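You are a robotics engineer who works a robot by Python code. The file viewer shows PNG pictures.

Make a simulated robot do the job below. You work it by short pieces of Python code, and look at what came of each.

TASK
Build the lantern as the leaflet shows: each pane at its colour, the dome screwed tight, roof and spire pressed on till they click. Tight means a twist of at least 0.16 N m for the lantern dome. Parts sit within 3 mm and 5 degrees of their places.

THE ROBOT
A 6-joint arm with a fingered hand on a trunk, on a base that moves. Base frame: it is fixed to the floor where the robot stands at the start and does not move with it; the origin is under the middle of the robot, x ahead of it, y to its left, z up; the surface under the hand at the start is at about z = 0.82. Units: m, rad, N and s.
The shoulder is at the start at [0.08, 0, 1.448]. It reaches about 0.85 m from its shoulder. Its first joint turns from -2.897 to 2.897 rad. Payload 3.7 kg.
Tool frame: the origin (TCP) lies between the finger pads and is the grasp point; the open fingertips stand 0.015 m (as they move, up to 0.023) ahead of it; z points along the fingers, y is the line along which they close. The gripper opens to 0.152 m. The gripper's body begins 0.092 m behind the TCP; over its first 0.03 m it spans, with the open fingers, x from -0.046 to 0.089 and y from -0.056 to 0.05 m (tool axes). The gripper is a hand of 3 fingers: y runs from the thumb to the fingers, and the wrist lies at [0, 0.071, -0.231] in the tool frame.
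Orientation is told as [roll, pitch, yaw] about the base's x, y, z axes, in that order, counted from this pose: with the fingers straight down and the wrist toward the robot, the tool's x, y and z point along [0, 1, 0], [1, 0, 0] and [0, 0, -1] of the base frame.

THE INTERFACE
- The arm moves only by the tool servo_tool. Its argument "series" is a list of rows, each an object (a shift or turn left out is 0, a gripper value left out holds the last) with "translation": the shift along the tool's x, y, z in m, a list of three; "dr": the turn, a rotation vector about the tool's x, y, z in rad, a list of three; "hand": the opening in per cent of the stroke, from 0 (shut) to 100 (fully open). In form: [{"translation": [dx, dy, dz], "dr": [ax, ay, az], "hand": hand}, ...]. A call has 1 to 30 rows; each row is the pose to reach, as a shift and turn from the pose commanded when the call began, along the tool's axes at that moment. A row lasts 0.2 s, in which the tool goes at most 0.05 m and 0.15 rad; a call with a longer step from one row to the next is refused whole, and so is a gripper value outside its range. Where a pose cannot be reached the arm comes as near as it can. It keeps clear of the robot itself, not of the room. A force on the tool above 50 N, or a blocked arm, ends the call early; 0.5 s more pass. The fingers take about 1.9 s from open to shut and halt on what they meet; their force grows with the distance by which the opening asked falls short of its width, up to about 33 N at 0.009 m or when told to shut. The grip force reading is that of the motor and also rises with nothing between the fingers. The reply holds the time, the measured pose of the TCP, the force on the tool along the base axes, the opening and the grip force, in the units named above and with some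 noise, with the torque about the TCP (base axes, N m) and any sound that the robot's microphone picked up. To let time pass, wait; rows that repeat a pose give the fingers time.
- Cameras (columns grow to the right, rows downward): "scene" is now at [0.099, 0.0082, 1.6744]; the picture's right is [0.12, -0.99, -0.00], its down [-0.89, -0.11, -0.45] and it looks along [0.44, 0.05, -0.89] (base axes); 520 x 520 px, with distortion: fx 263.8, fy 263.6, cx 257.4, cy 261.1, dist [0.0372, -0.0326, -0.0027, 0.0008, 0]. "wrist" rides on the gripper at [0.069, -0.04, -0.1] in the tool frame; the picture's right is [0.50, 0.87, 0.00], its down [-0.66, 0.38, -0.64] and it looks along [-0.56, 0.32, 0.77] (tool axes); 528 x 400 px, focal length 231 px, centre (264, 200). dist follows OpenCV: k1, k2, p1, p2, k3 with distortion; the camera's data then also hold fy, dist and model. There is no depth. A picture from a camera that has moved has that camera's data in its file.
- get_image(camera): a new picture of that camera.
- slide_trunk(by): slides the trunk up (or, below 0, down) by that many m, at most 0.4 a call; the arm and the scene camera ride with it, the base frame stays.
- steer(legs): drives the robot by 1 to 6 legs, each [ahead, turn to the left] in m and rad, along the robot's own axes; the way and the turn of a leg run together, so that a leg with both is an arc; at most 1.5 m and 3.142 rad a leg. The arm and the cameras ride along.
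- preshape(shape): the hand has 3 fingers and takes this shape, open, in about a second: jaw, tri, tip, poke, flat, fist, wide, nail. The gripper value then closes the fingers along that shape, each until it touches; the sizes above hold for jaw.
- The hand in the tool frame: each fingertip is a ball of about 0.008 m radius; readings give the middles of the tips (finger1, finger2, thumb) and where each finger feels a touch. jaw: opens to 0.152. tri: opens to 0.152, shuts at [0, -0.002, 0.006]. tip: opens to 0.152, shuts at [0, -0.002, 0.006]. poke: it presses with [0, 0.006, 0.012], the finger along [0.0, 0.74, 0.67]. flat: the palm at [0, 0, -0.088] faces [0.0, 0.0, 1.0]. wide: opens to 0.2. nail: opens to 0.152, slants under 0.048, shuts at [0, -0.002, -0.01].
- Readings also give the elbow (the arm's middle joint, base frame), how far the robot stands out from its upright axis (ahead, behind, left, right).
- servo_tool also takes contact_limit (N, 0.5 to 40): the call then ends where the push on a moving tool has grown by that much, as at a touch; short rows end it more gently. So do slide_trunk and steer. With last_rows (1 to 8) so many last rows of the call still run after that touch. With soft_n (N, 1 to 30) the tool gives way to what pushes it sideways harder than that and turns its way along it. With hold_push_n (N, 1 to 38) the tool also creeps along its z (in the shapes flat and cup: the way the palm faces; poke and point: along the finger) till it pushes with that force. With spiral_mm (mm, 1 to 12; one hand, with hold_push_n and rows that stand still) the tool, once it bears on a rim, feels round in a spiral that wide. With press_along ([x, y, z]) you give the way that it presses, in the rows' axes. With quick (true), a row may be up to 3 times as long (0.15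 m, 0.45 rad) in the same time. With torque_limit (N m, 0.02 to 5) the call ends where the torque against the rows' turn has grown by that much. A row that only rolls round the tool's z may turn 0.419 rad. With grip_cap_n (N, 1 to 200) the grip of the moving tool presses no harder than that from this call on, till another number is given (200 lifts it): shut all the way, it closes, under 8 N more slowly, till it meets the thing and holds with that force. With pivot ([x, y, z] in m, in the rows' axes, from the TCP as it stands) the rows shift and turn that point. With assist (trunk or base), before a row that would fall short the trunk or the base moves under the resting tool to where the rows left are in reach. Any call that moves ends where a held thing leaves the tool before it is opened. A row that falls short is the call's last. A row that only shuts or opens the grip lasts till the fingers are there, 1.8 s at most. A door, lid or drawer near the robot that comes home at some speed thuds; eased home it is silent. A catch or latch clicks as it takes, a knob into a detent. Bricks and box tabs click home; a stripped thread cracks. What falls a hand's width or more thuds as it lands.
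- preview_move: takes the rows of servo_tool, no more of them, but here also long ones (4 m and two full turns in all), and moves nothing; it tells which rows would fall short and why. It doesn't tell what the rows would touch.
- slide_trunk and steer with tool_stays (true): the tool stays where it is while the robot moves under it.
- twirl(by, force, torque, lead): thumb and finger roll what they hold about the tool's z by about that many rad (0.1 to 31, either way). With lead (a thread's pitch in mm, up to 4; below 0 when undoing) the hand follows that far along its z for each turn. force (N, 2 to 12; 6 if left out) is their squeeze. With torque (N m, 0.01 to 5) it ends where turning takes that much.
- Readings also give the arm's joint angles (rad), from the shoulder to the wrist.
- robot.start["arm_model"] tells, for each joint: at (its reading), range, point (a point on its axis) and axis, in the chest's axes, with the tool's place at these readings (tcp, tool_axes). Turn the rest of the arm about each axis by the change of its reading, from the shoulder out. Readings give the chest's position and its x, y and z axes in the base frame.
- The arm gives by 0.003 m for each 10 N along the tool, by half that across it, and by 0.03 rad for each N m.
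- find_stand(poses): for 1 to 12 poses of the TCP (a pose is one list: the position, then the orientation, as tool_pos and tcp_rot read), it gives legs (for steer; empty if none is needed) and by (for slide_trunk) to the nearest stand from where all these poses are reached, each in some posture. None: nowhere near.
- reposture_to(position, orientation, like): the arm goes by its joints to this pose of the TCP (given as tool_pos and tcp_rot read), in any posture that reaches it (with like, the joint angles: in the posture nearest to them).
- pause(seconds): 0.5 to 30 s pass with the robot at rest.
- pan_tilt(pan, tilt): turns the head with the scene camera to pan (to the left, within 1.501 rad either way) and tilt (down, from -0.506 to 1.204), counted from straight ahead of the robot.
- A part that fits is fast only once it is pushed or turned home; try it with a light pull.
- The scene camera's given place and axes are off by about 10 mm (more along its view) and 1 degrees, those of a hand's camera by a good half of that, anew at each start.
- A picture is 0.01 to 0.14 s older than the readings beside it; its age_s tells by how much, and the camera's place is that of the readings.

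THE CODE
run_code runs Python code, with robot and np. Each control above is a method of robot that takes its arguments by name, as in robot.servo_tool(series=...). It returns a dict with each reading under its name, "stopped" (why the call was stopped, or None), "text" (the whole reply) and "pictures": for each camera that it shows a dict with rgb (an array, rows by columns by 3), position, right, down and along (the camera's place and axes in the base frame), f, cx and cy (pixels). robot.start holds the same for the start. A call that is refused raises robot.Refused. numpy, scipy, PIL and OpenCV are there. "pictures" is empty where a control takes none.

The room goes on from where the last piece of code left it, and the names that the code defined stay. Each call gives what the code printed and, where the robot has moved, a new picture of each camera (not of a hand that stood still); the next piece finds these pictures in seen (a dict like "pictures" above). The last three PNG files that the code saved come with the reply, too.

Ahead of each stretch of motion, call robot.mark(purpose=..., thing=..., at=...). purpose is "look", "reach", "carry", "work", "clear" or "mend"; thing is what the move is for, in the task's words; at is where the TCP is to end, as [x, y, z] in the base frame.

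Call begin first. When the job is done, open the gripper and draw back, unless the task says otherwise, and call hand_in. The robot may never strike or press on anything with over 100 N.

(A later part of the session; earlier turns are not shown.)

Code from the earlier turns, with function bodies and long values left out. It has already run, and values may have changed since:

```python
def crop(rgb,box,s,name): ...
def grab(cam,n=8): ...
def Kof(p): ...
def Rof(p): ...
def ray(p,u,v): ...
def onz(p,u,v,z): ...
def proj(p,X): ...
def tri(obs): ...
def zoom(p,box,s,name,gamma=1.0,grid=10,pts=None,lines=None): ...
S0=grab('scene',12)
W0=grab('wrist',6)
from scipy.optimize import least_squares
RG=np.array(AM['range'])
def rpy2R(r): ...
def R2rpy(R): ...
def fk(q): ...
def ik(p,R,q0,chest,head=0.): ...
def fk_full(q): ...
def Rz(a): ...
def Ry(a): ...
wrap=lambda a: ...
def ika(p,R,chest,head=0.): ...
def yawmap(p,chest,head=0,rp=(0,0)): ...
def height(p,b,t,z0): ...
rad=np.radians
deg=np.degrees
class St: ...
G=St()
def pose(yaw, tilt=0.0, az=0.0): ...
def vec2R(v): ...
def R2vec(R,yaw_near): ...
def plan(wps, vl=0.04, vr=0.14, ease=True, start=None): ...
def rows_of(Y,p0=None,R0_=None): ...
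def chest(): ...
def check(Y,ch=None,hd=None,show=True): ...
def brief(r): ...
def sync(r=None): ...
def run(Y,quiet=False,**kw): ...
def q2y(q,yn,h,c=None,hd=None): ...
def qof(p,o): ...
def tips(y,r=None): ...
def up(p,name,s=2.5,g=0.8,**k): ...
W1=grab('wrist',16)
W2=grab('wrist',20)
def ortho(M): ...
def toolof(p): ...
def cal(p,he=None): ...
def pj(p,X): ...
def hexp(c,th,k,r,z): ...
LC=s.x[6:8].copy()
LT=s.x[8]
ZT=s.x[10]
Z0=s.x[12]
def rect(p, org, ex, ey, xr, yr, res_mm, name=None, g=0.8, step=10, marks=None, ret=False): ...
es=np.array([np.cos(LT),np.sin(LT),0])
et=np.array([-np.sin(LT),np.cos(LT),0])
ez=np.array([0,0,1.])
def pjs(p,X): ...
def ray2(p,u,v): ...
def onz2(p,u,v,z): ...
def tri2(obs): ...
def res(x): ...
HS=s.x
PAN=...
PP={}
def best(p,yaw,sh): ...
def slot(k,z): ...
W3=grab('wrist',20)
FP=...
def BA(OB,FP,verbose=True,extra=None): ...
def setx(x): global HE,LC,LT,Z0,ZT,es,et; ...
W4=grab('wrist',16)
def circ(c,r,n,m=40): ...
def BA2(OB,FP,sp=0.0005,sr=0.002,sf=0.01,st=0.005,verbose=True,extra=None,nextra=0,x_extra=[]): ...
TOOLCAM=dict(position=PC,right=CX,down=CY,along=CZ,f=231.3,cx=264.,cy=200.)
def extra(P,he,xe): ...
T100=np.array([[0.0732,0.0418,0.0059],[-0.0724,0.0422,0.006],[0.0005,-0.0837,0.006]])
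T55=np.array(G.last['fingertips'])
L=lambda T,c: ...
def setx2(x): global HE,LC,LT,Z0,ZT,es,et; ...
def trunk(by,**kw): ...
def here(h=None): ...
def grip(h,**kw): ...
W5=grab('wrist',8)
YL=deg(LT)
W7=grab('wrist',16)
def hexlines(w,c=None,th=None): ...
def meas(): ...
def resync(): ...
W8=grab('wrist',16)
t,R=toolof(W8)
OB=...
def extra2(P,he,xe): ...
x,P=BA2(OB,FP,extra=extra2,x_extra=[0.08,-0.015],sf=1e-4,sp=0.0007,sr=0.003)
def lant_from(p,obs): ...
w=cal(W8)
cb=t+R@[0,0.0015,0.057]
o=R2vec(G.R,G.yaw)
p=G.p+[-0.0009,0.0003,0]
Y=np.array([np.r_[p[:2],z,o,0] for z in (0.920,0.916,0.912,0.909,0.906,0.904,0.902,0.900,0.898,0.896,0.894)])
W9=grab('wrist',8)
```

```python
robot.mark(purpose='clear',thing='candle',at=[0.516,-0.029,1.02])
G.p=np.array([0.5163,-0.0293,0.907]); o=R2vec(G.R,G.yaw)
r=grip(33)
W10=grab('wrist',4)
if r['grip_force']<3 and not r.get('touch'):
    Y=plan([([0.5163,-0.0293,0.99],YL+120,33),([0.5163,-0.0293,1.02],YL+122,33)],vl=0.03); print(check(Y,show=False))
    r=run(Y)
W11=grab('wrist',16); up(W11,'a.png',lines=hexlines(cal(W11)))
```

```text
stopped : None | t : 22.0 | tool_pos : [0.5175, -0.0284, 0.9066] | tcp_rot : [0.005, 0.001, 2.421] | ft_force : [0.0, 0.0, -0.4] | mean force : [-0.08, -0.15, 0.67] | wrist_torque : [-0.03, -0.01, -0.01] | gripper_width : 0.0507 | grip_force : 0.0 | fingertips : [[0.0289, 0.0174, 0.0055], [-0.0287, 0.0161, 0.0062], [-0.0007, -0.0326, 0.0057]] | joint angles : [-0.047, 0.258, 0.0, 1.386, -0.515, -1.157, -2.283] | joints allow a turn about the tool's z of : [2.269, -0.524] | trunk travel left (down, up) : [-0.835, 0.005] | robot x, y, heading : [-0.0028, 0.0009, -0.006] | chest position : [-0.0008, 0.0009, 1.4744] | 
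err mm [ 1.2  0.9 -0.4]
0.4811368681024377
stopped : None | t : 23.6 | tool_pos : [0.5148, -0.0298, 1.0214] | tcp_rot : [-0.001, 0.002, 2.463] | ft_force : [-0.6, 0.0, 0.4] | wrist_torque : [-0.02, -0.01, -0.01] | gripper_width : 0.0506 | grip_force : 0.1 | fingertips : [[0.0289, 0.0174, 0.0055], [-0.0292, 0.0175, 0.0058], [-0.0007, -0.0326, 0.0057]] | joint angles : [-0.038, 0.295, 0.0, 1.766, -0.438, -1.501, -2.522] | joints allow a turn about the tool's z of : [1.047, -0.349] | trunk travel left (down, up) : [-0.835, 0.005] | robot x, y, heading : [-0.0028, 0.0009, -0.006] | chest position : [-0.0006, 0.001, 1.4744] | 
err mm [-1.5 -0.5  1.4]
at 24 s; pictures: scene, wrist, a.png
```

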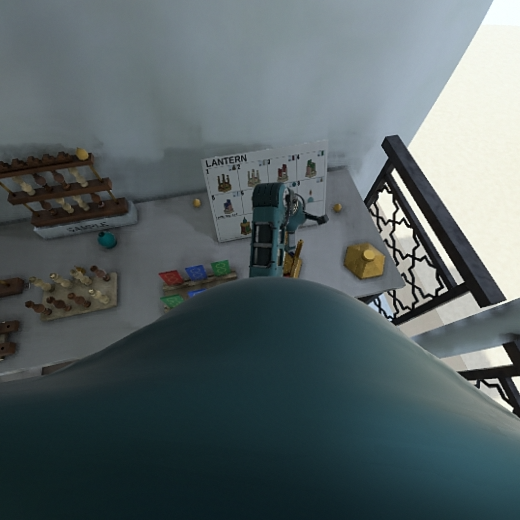

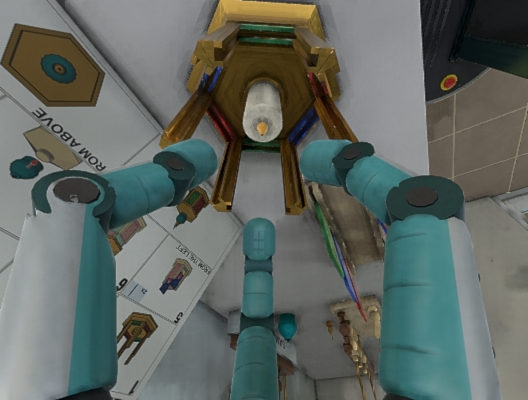

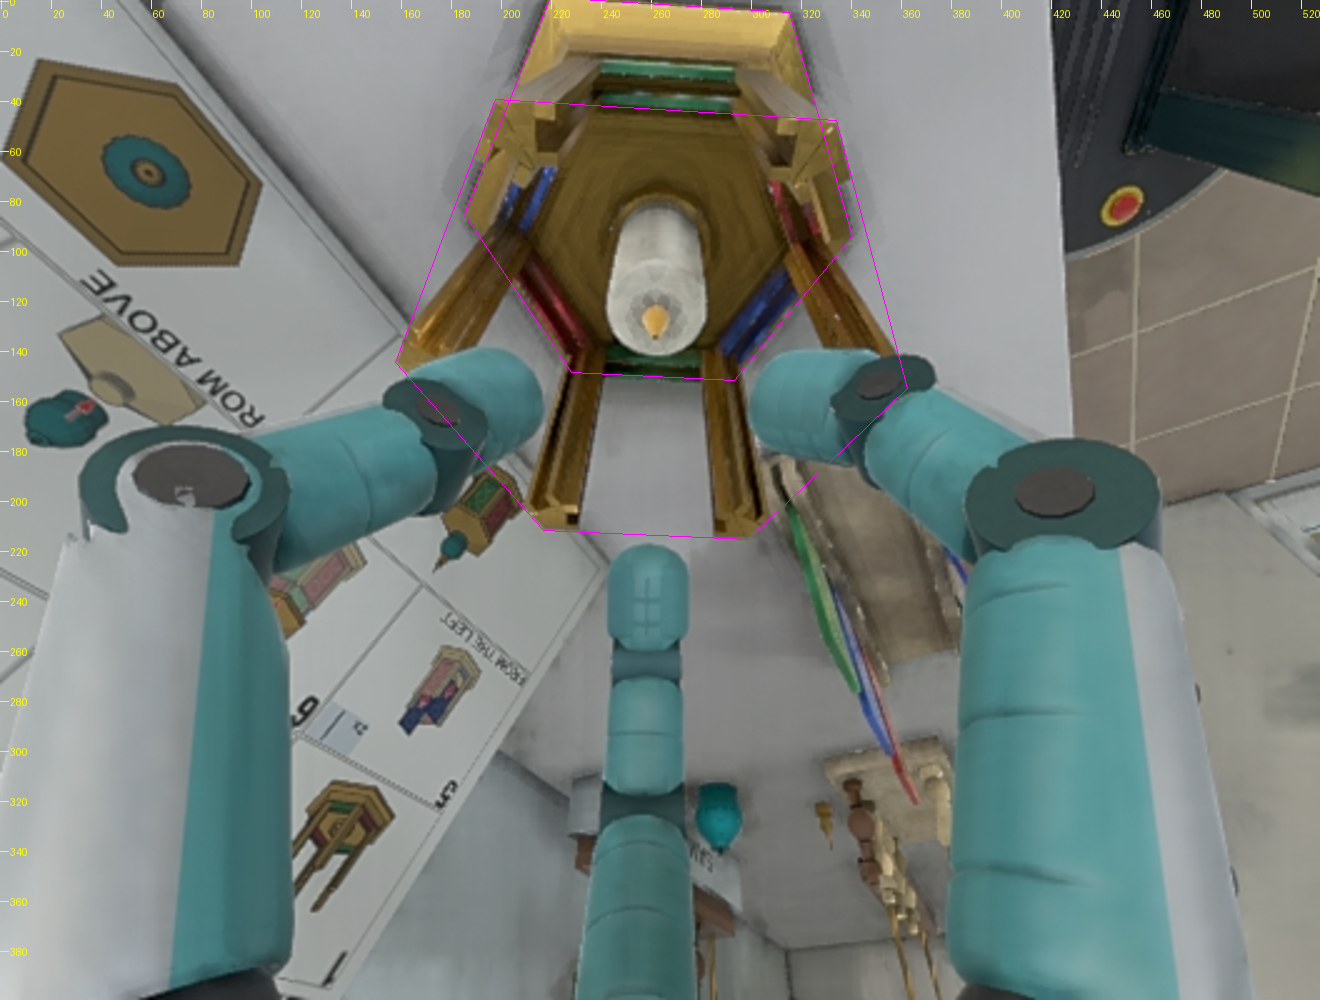

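```python
w0,w1,w2,w3,w4,w11=[cal(p) for p in (W0,W1,W2,W3,W4,W11)]
KP=[(hexp(LC,LT,0,.064,ZT),267.5,227.3),(hexp(LC,LT,5,.064,ZT),287,224.3),(hexp(LC,LT,4,.064,ZT),301.7,236.3),(hexp(LC,LT,1,.064,ZT),261.3,244.7),
    (np.r_[LC,0.861],278.6,256.7),(hexp(LC,LT,1,.09,Z0),253.3,266.5),(onz2(w3,247,163,Z0),216.5,238.5),(onz2(w1,194.5,180,Z0),326,218.5),
    (onz2(w0,171.5,270,Z0),409,283),(onz2(w1,133.5,61,Z0+.002),345,261),(P['ctop'],197,225.7)]
FS=[[(S0,226.7,255.7),(w3,376.5,146)],[(S0,208.5,258.7),(w3,389.5,193.5),(w11,342,276)],[(S0,200.5,261),(w3,395.5,211)],[(S0,182.3,264),(w3,404.3,241.5),(w11,354.5,301)],
    [(S0,174,266),(w3,408,254)],[(S0,155,269.3),(w11,365.5,320.5)],[(S0,231.5,279.5),(w3,498,93.5)],[(S0,96,229.5),(w4,220,311),(cal(W5),206,375)]]
def res(x,ret=False):
    c=cal(S0,x);o=[np.concatenate([pjs(c,X)[0]-[u,v] for X,u,v in KP])/0.7];Xs=[]
    for f in FS:
        X,e=tri2([(c if p is S0 else p,u,v) for p,u,v in f]);Xs.append(X)
        o.append(np.concatenate([(pjs(c,X) if p is S0 else pj(p,X))[0]-[u,v] for p,u,v in f])/0.7)
    return Xs if ret else np.r_[np.concatenate(o),x[:3]/0.015,x[3:]/0.017]
s=least_squares(res,HS,x_scale=0.001); HS=s.x; print(HS,np.abs(s.fun).max()*.7)
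for X in res(HS,True): print(X,'s,t',round(X@es,4),round(X@et,4))
s0=cal(S0,HS);ZP=np.mean([X[2] for X in res(HS,True)[:7]])
for k,(a,b) in PAN.items():
    A=onz2(s0,*a,ZP);B=onz2(s0,*b,ZP);PP[k]=(A+B)/2;print(k,PP[k],round(np.linalg.norm(A-B),4),'s,t',round(PP[k]@es,4),round(PP[k]@et,4))
print('lantern s,t',LC@es[:2],LC@et[:2])
for n,(u,v,z) in dict(railbot=(398,322,0.08),railbot2=(477,285,1.0),railtop=(500,300,1.05),railtop2=(392,130,1.05),pillar=(415,340,0.0),pillar2=(519,320,1.0),leg=(358,298,0.3)).items():
    X=onz2(s0,u,v,z);print(n,round(X@es,3),round(X@et,3))
for u,v in ((420,103),(450,94),(484,72),(456,60)):
    for z in (0.2,0.3): X=onz2(w11,u,v,z);print('base',z,X.round(3),np.linalg.norm(X[:2]).round(3))
```

```text
[ 0.0059  0.0101  0.0207 -0.0004  0.007   0.0084] 1.8423333867513065
[0.4575 0.1316 0.9456] s,t 0.4755 -0.024
[0.4401 0.1836 0.9458] s,t 0.4758 0.0308
[0.4315 0.2069 0.9457] s,t 0.4753 0.0557
[0.4149 0.2577 0.9456] s,t 0.476 0.1091
[0.4065 0.2809 0.9462] s,t 0.4757 0.1338
[0.3888 0.3324 0.9456] s,t 0.4756 0.1883
[0.3824 0.106  0.9463] s,t 0.3961 -0.0239
[0.5385 0.6022 0.8852] s,t 0.7047 0.3948
rF [0.3978 0.3067 0.9458] 0.0549 s,t 0.4758 0.161
bF [0.4233 0.2322 0.9458] 0.0537 s,t 0.4757 0.0823
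gF [0.4495 0.1581 0.9458] 0.0549 s,t 0.4765 0.0037
gN [0.3225 0.2816 0.9458] 0.0545 s,t 0.3964 0.1617
bN [0.3485 0.2058 0.9458] 0.0552 s,t 0.3965 0.0816
rN [0.374  0.1326 0.9458] 0.0564 s,t 0.3968 0.004
lantern s,t 0.47760101714234426 -0.19421342619948265
railbot 0.282 -0.932
railbot2 0.217 -0.649
railtop 0.161 -0.633
railtop2 0.765 -0.643
pillar 0.168 -1.029
pillar2 0.11 -0.699
leg 0.42 -0.658
base 0.2 [-0.035  0.27   0.2  ] 0.272
base 0.3 [0.023 0.229 0.3  ] 0.23
base 0.2 [-0.135  0.251  0.2  ] 0.285
base 0.3 [-0.066  0.212  0.3  ] 0.222
base 0.2 [-0.225  0.19   0.2  ] 0.294
base 0.3 [-0.145  0.158  0.3  ] 0.214
base 0.2 [-0.114  0.138  0.2  ] 0.179
base 0.3 [-0.047  0.111  0.3  ] 0.121
at 24 s; pictures: none, as the robot has not moved
```

```python
YL=deg(LT)
def marg(p,yaw,sh,czs):
    m=(-9,0)
    for cz in czs:
        so=ika(p,pose(yaw),[sh[0]-0.08,sh[1],cz])
        if so:
            q=so[0][0]; mm=min(q[5]-RG[5,0],RG[6,1]-abs(q[6]),(q[3]-0.4))
            if q[6]>0: mm=-9
            if mm>m[0]: m=(mm,cz)
    return m
CZS=np.arange(1.475,1.2,-0.025)
for name,poses,SS,TT in (('red',[(PP['rF']-[0,0,.007],180),(PP['rN']-[0,0,.007],180),(slot(0,1.081),180),(slot(3,1.081),180)],np.arange(0.18,0.03,-0.02),np.arange(-0.26,-0.37,-0.02)),
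   ('green',[(PP['gF']-[0,0,.007],180),(PP['gN']-[0,0,.007],180),(slot(1,1.081),60),(slot(4,1.081),60)],np.arange(0.0,-0.09,-0.01),np.arange(-0.02,-0.13,-0.02))):
    print(name,TT.round(2))
    for ss in SS:
        print(round(ss,2),' | '.join(' '.join(f'{marg(p,YL+y,ss*es+t*et,CZS)[0]:5.2f}' for p,y in poses) for t in TT))
```

```text
red [-0.26 -0.28 -0.3  -0.32 -0.34 -0.36]
0.18  0.67  0.53  0.02  0.10 |  0.63  0.53  0.06  0.16 |  0.60  0.52  0.11  0.19 |  0.55  0.52  0.15  0.17 |  0.50  0.52  0.19  0.16 |  0.45  0.53  0.23  0.14
0.16  0.64  0.57  0.01  0.07 |  0.60  0.56  0.05  0.13 |  0.57  0.56  0.10  0.18 |  0.55  0.56  0.14  0.19 |  0.49  0.56  0.18  0.18 |  0.42  0.57  0.22  0.17
0.14  0.64  0.60  0.00  0.06 |  0.60  0.59  0.05  0.11 |  0.55  0.59  0.09  0.16 |  0.54  0.59  0.13  0.21 |  0.48  0.60  0.17  0.20 |  0.38  0.61  0.21  0.19
0.12  0.65  0.63 -0.00  0.04 |  0.60  0.63  0.04  0.09 |  0.54  0.63  0.08  0.14 |  0.50  0.63  0.12  0.19 |  0.44  0.64  0.16  0.22 |  0.24  0.65  0.20  0.22
0.1  0.64  0.67 -0.01  0.03 |  0.58  0.66  0.04  0.08 |  0.54  0.66  0.08  0.13 |  0.48  0.67  0.12  0.17 |  0.35  0.67  0.15  0.21 |  0.02  0.69  0.19  0.25
0.08  0.62  0.69 -0.01  0.02 |  0.55  0.70  0.03  0.07 |  0.51  0.70  0.07  0.11 |  0.42  0.70  0.11  0.16 |  0.18  0.71  0.15  0.20 | -9.00  0.73  0.19  0.24
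0.06  0.58  0.66 -0.01  0.01 |  0.55  0.71  0.03  0.06 |  0.46  0.73  0.07  0.10 |  0.27  0.74  0.11  0.14 | -9.00  0.75  0.14  0.19 | -9.00  0.76  0.18  0.23
0.04  0.56  0.64 -0.01  0.01 |  0.49  0.69  0.03  0.05 |  0.33  0.73  0.06  0.09 |  0.02  0.77  0.10  0.13 | -9.00  0.78  0.14  0.18 | -9.00  0.74  0.18  0.22
green [-0.02 -0.04 -0.06 -0.08 -0.1  -0.12]
0.0 -0.07  0.40 -0.01  0.02 | -0.02  0.46 -0.04 -0.02 |  0.04  0.50 -0.07 -0.06 |  0.10  0.55 -0.10 -0.09 |  0.15  0.60 -0.12 -0.13 |  0.20  0.65 -0.14 -0.16
-0.01 -0.07  0.40  0.02  0.04 | -0.02  0.45 -0.01 -0.00 |  0.04  0.50 -0.04 -0.04 |  0.09  0.54 -0.06 -0.07 |  0.15  0.59 -0.08 -0.11 |  0.20  0.64 -0.10 -0.14
-0.02 -0.07  0.39  0.07  0.06 | -0.02  0.44  0.04  0.02 |  0.04  0.49  0.01 -0.02 |  0.09  0.54 -0.02 -0.05 |  0.15  0.59 -0.04 -0.09 |  0.20  0.64 -0.05 -0.12
-0.03 -0.07  0.38  0.13  0.09 | -0.02  0.43  0.09  0.05 |  0.04  0.48  0.06  0.01 |  0.09  0.53  0.04 -0.03 |  0.14  0.58  0.02 -0.06 |  0.20  0.63  0.01 -0.09
-0.04 -0.07  0.38  0.12  0.12 | -0.02  0.43  0.09  0.07 |  0.04  0.48  0.05  0.03 |  0.09  0.53  0.05 -0.00 |  0.14  0.58  0.05 -0.04 |  0.20  0.63  0.02 -0.07
-0.05 -0.07  0.37  0.06  0.15 | -0.02  0.42  0.06  0.11 |  0.04  0.47  0.06  0.07 |  0.09  0.52  0.04  0.03 |  0.14  0.58  0.02 -0.01 |  0.20  0.63  0.01 -0.04
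-0.06 -0.07  0.37  0.01  0.20 | -0.02  0.42  0.01  0.15 |  0.04  0.47  0.01  0.10 |  0.09  0.52  0.00  0.06 |  0.15  0.57 -0.01  0.03 |  0.20  0.58 -0.02 -0.01
-0.07 -0.07  0.36 -9.00  0.18 | -0.02  0.41 -9.00  0.20 |  0.04  0.47 -9.00  0.15 |  0.09  0.52 -9.00  0.11 |  0.15  0.58 -9.00  0.07 |  0.21  0.58 -9.00  0.03
-0.08 -0.07  0.36 -9.00  0.18 | -0.02  0.41 -9.00  0.17 |  0.04  0.47 -9.00  0.13 |  0.10  0.52 -9.00  0.17 |  0.16  0.53 -9.00  0.12 |  0.22  0.56 -9.00  0.08
at 24 s; pictures: none, as the robot has not moved
```

```python
def virt(p,yaw,c_st,h_t,dz=0.):
    # the pose as it would lie relative to the robot now, if the robot stood at c_st (s,t) with heading h_t (table frame)
    c=c_st[0]*es+c_st[1]*et; h=rad(h_t+YL); c0,h0=chest()
    q=Rz(h0-h)@(np.array(p)-c)+[c0[0],c0[1],dz]; return np.r_[q,yaw+deg(h0-h),0,0,30]
def prev(ys): return robot.preview_move(series=rows_of(ys))['text'].split('fingertips')[0]
hov=PP['rN']+[0,0,0.06]
for c_st,h in (((0,0),-92),((0.01,-0.12),-76),((0.06,-0.243),-60)):
    ys=[here(),virt(hov,YL+170,(0,0),-19),virt(hov,YL+170,(0,0),-55),virt(hov,YL+170,c_st,h)]
    print(c_st,h,check(ys[-1:]),prev(ys))
for p,dz in ((PP['rN']-[0,0,.007],0),(PP['rF']-[0,0,.007],0.11),(slot(0,1.081),0),(slot(3,1.081),0),(slot(3,0.96),0),(slot(0,0.96),0)):
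    ys=[virt(hov,YL+170,(0,0),-19),virt(hov,YL+170,(0,0),-55),virt(hov,YL+170,(0.06,-0.243),-60),virt(p,YL+180,(0.06,-0.243),-60,dz)]
    print(check(ys[-1:]),prev(ys))
```

```text
[ -0.018   0.397   1.006 262.      0.      0.     30.   ] (array([-1.89,  0.18,  0.  ,  1.88, -0.29, -1.42, -2.74]), np.float64(0.27))
(0, 0) -92 0.2667205464902418 every row is in reach

[ -0.027   0.406   1.006 246.      0.      0.     30.   ] (array([-1.95,  0.24,  0.  ,  1.79, -0.48, -1.51, -2.44]), np.float64(0.5))
(0.01, -0.12) -76 0.4981260091255755 every row is in reach

[ -0.046   0.416   1.006 230.      0.      0.     30.   ] (array([-2.01,  0.34,  0.  ,  1.65, -0.63, -1.63, -2.16]), np.float64(0.37))
(0.06, -0.243) -60 0.37458758579197626 every row is in reach

[ -0.046   0.416   0.939 240.      0.      0.     30.   ] (array([-2.  ,  0.27,  0.  ,  1.49, -0.57, -1.35, -2.18]), np.float64(0.66))
0.6616190673750935 every row is in reach

[ -0.143   0.563   1.049 240.      0.      0.     30.   ] (array([-2.05,  0.97,  0.  ,  0.62, -0.61, -1.23, -2.04]), np.float64(0.59))
0.5896789859961189 every row is in reach

[  0.194   0.436   1.081 240.      0.      0.     30.   ] (array([-1.36,  0.38,  0.  ,  1.89, -0.2 , -1.6 , -2.9 ]), np.float64(0.1))
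0.09933648676334528 every row is in reach

[  0.138   0.339   1.081 240.      0.      0.     30.   ] (array([-1.49,  0.12,  0.  ,  2.29, -0.28, -1.76, -2.85]), np.float64(0.15))
0.15286847752660737 every row is in reach

[  0.138   0.339   0.96  240.      0.      0.     30.   ] (array([-1.49, -0.04,  0.  ,  1.97, -0.29, -1.29, -2.71]), np.float64(0.29))
0.287945869634183 every row is in reach

[  0.194   0.436   0.96  240.      0.      0.     30.   ] (array([-1.36,  0.26,  0.  ,  1.59, -0.22, -1.18, -2.81]), np.float64(0.19))
0.18765304456007836 every row is in reach
at 24 s; pictures: scene, wrist
```

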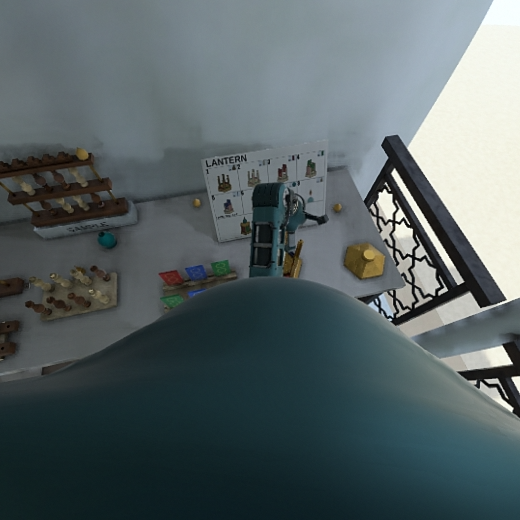

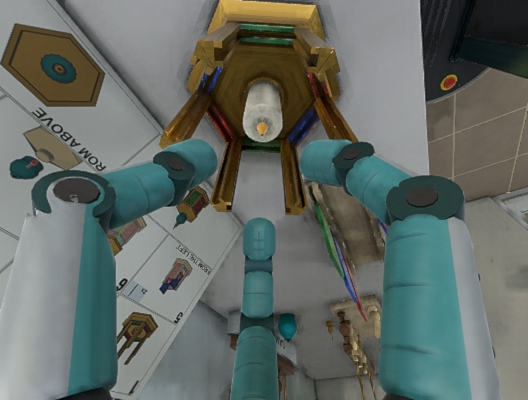

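```python
robot.mark(purpose='reach',thing='red pane',at=(PP['rN']-[0,0,0.007]).tolist())
hov=PP['rN']+[0,0,0.06]
Y=plan([(hov,YL+170,28)]); print(check(Y,show=False))
r=run(Y)
W12=grab('wrist',12); up(W12,'a.png')
```

```text
0.149219577556857
stopped : None | t : 25.7 | tool_pos : [0.373, 0.1322, 1.0077] | tcp_rot : [0.003, 0.007, -2.984] | ft_force : [-0.2, -0.3, 0.4] | wrist_torque : [-0.02, 0.0, 0.01] | gripper_width : 0.0437 | grip_force : 0.1 | fingertips : [[0.0258, 0.015, 0.0062], [-0.0266, 0.0152, 0.0059], [0.0004, -0.0297, 0.0059]] | joint angles : [-0.499, -0.073, 0.0, 2.189, -0.222, -1.443, -2.85] | joints allow a turn about the tool's z of : [1.047, 0.0] | trunk travel left (down, up) : [-0.835, 0.005] | robot x, y, heading : [-0.0028, 0.0009, -0.006] | chest position : [-0.0008, 0.0009, 1.4745] | 
err mm [-1.  -0.4  1.9]
at 26 s; pictures: scene, wrist, a.png
```

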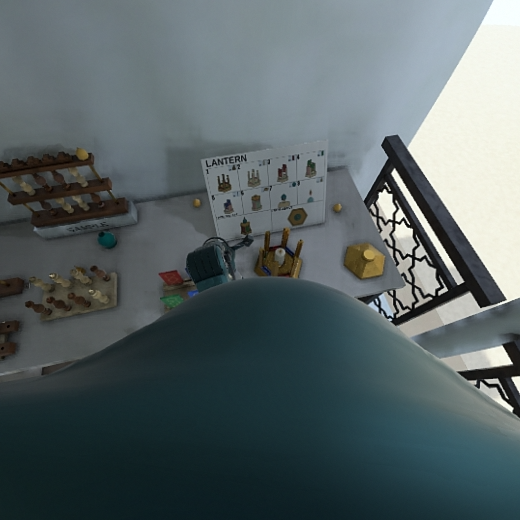

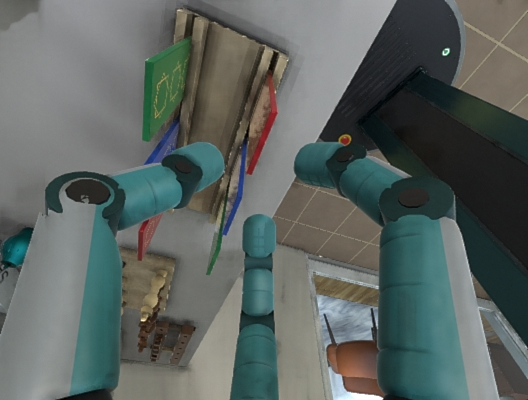

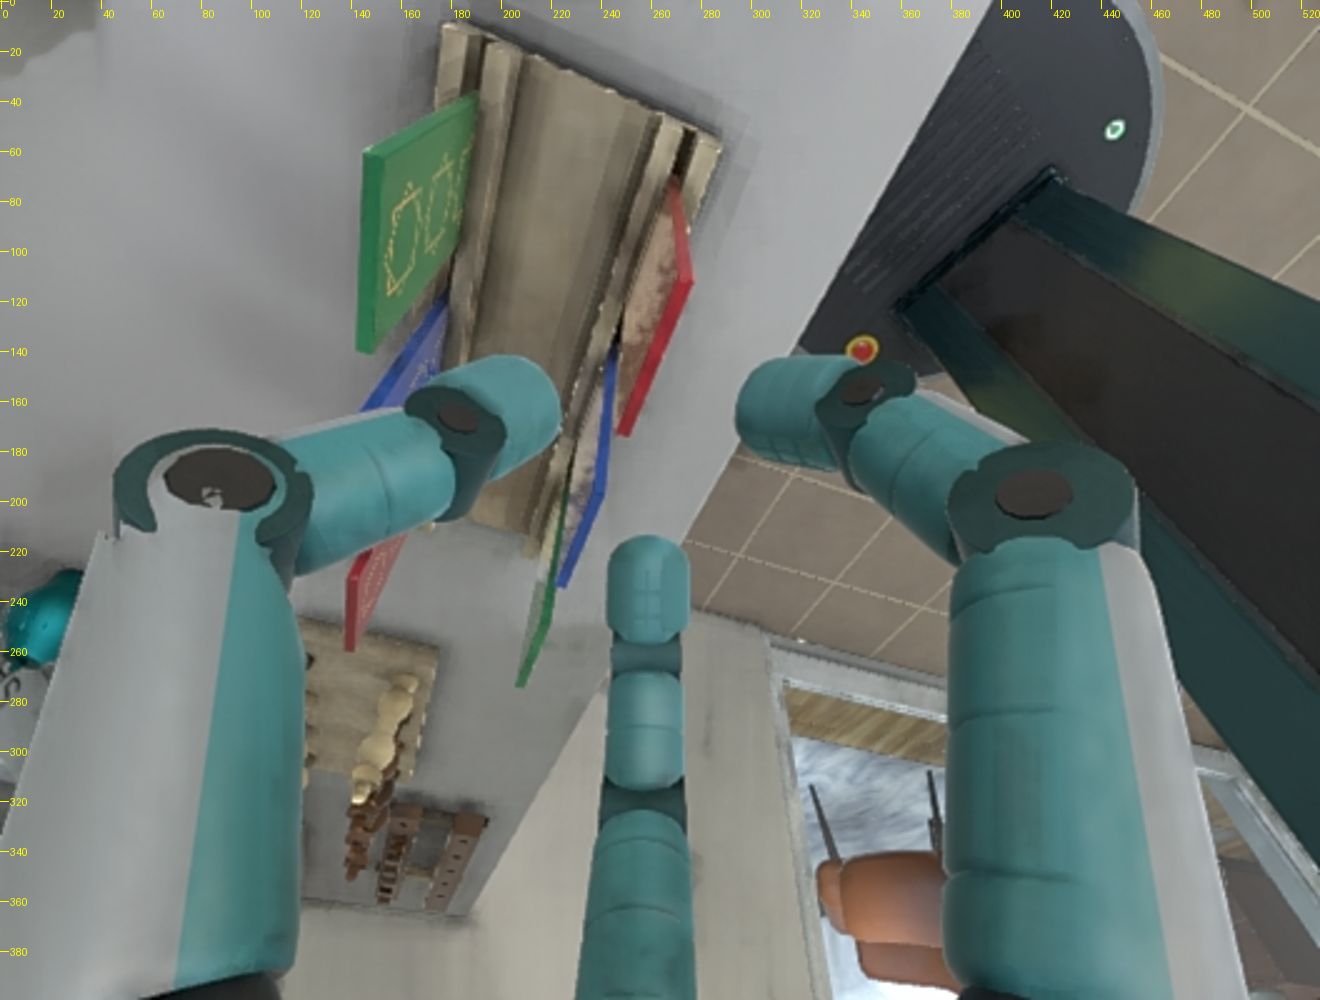

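```python
def legs_to(c_st,h_t,turn):
    c0,h0=chest(); c=c_st[0]*es+c_st[1]*et; d=(c-c0)[:2]; a=np.arctan2(d[1],d[0]); hf=rad(h_t+YL)
    th=2*wrap(hf-a); L=np.linalg.norm(d)*(abs(th/2)/np.sin(abs(th/2)) if abs(th)>1e-6 else 1)
    return [[0.,float(wrap(a-th/2-h0))],[float(L),float(th)]]
def steer(legs,**kw):
    r=robot.steer(legs=legs,**kw); G.last=r; print(r['text']); sync(r)
    c,h=chest(); sh=c+0.08*np.array([np.cos(h),np.sin(h),0]); print('centre s,t',c@es,c@et,'heading_t',deg(h)-YL,'shoulder s,t',sh@es,sh@et); return r
lg=legs_to((0.06,-0.243),-60,0); print(lg)
r=steer(lg,tool_stays=True)
W13=grab('wrist',12); up(W13,'a.png')
```

```text
[[0.0, -1.2782597830585232], [0.25482317630281903, 0.561584781075041]]
t: 41.7
tool_pos: [0.3742, 0.1295, 1.0078]
tcp_rot: [-0.001, 0.001, -2.996]
ft_force: [-0.6, 0.8, -0.1]
wrist_torque: [-0.03, 0.01, -0.05]
gripper_width: 0.0437
grip_force: 0.0
shape: jaw
fingertips: [[0.0258, 0.015, 0.0062], [-0.0266, 0.0152, 0.0059], [0.0004, -0.0297, 0.0059]]
joint angles: [-2.014, 0.333, 0.0, 1.656, -0.625, -1.637, -2.155]
elbow: [0.2347, -0.1236, 1.1646]
trunk travel left (down, up): [-0.835, 0.005]
robot x, y, heading: [0.1384, -0.2103, -0.727]
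stands out: [0.268, 0.268, 0.476, 0.304]
chest position: [0.1334, -0.2098, 1.4752]
chest axes: [[0.7478, -0.664, 0.0001], [0.664, 0.7478, -0.0001], [0.0, 0.0001, 1.0]]
head pan, tilt: [0.12, 1.107]
centre s,t 0.05809150951176194 -0.24173741233546137 heading_t -60.54063577901601 shoulder s,t 0.09743600195656171 -0.3113937897481656
at 42 s; pictures: scene, wrist, a.png
```

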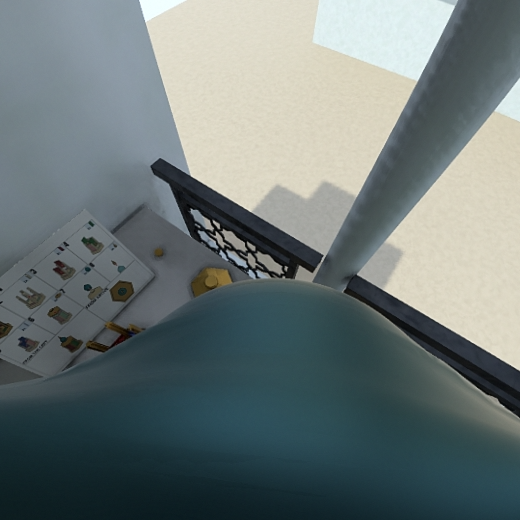

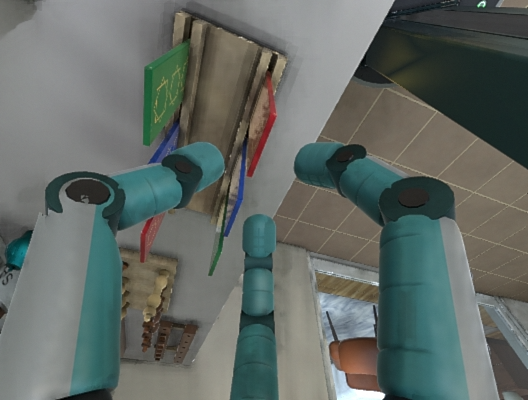

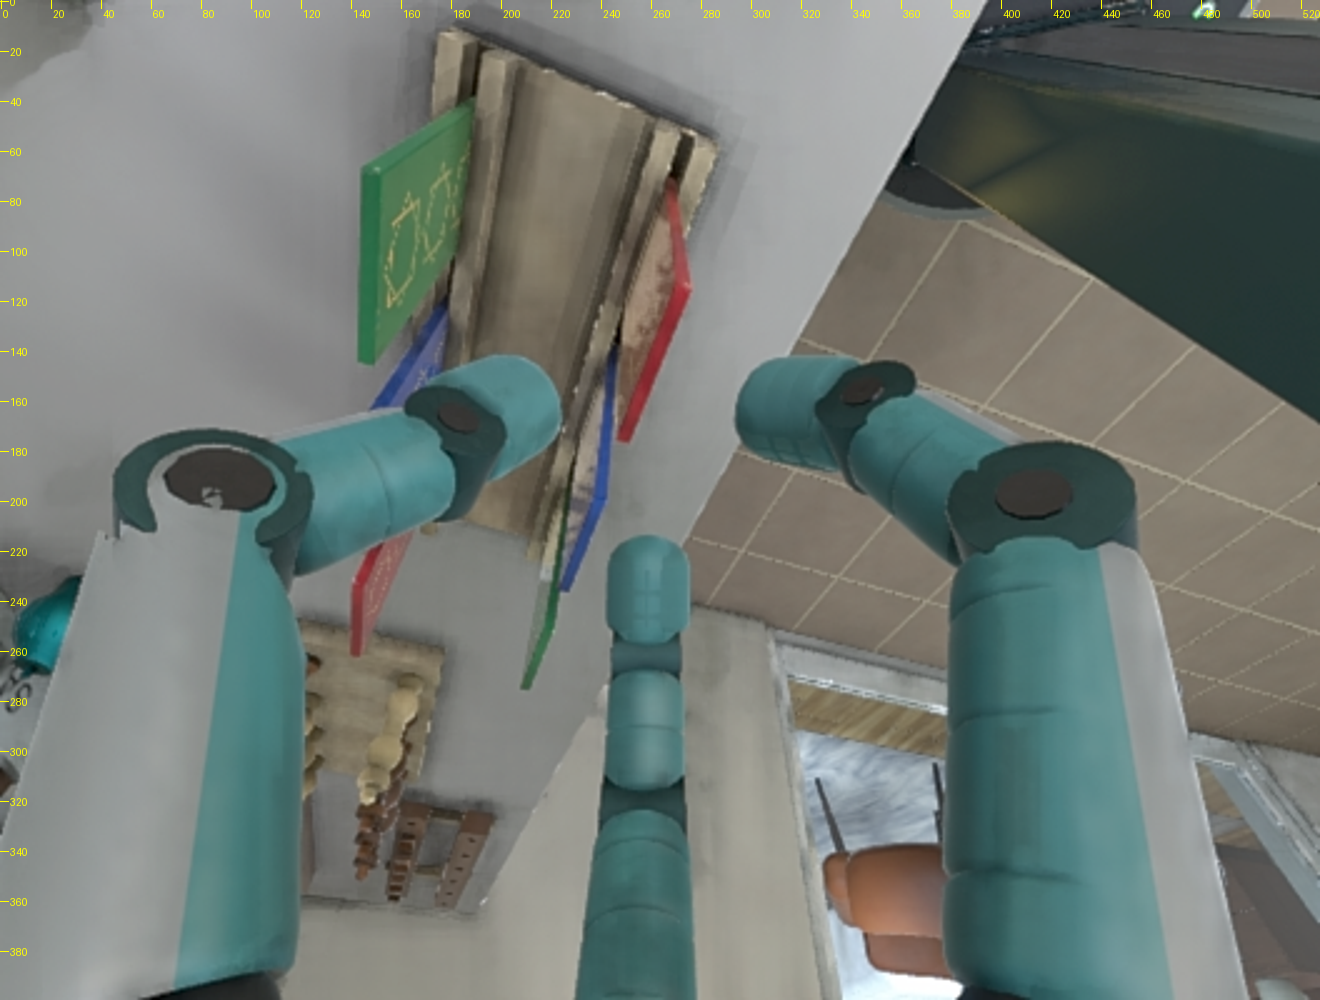

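```python
w=cal(W13);print(toolof(W13)[0],toolof(W12)[0])
org=0.436*es+0.0*et+[0,0,ZP]
rect(w,org,-et,es,(-120,45),(-60,60),0.125,'a.png',step=5)
rect(cal(W12),org,-et,es,(-120,45),(-60,60),0.125,'b.png',step=5)
rect(w,0.474*es,-et,ez,(-45,45),(820,960),0.125,'c.png',step=5)
```

```text
[0.3732 0.1303 1.0066] [0.3717 0.1318 1.0065]
at 42 s; pictures: a.png, b.png, c.png
```

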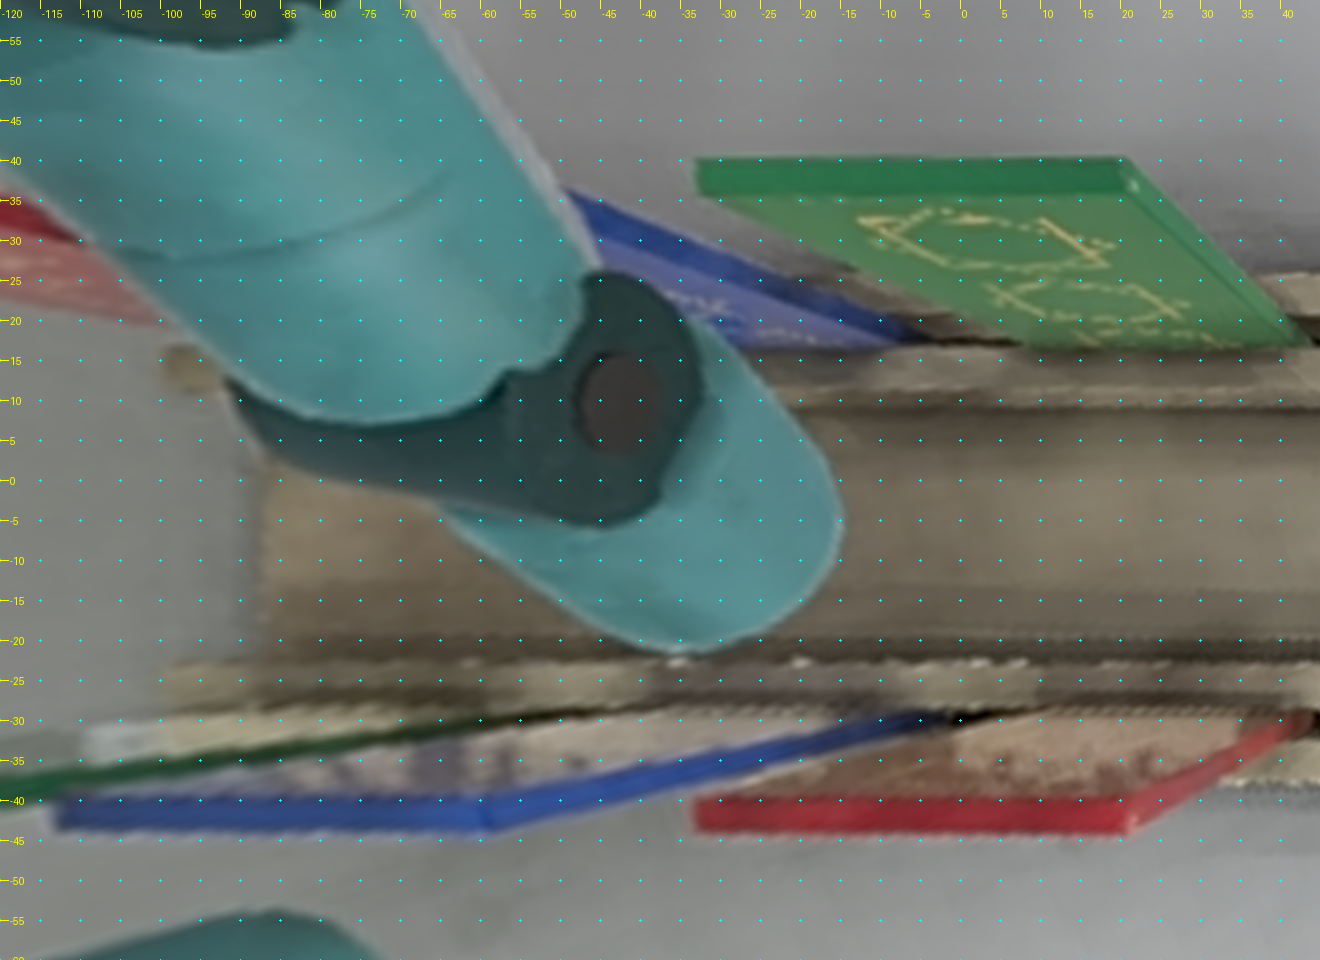

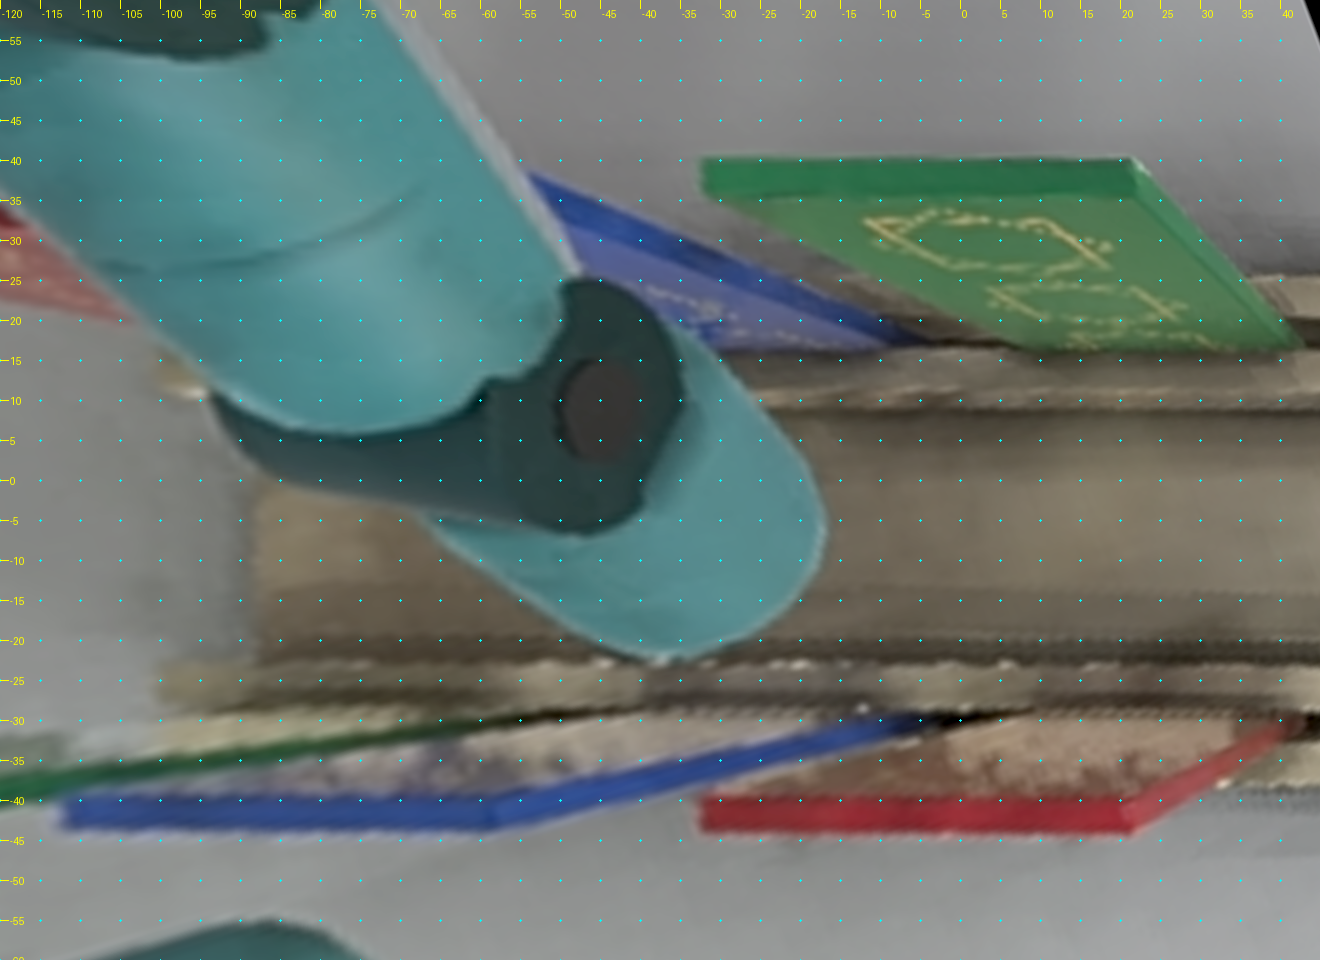

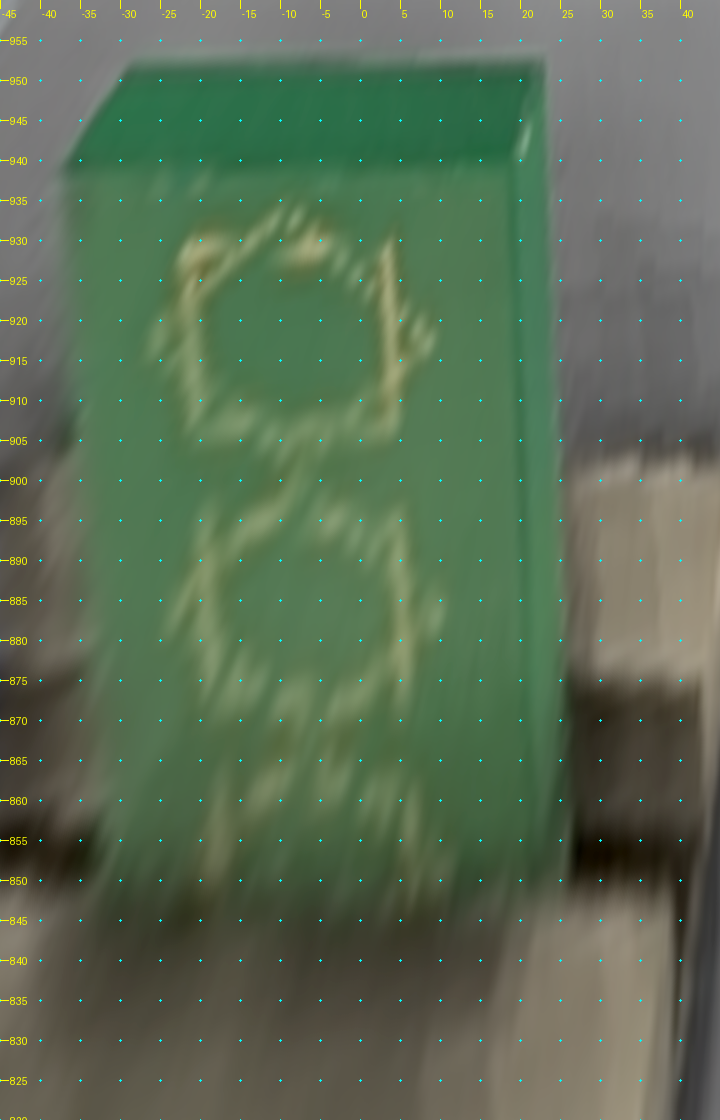

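```python
def st(s_,t_,z): return s_*es+t_*et+np.array([0,0,z])
resync()
pk=st(0.3942,0.0048,0.944)+0.002*pose(YL+180)[:,1]
Y=plan([(pk+[0,0,0.025],YL+180,25),(pk,YL+180,25)],vl=0.02); print(check(Y,show=False))
r=run(Y)
W14=grab('wrist',12); w=cal(W14); print(toolof(W14)[0]-pk)
zoom(W14,(180,60,360,270),6,'a.png',0.8)
for z,n in ((0.946,'b.png'),(0.949,'c.png')): rect(w,st(0.394,0,z),-et,es,(-60,45),(-25,25),0.08,n,step=5)
```

```text
0.4152770057395969
stopped : None | t : 43.3 | tool_pos : [0.3715, 0.1316, 0.9435] | tcp_rot : [0.002, -0.004, -2.821] | ft_force : [0.2, -0.5, -0.4] | wrist_torque : [0.02, 0.0, 0.01] | gripper_width : 0.0372 | grip_force : 0.2 | fingertips : [[0.0229, 0.0129, 0.0058], [-0.0232, 0.013, 0.0064], [-0.0002, -0.0273, 0.0061]] | joint angles : [-2.009, 0.274, 0.0, 1.503, -0.567, -1.368, -2.183] | joints allow a turn about the tool's z of : [1.222, -0.698] | trunk travel left (down, up) : [-0.835, 0.005] | robot x, y, heading : [0.1384, -0.2103, -0.727] | chest position : [0.1334, -0.2098, 1.4752] | 
err mm [ 2.1 -0.2 -0.5]
[ 0.0017  0.0007 -0.0008]
at 43 s; pictures: scene, wrist, a.png, b.png, c.png
```

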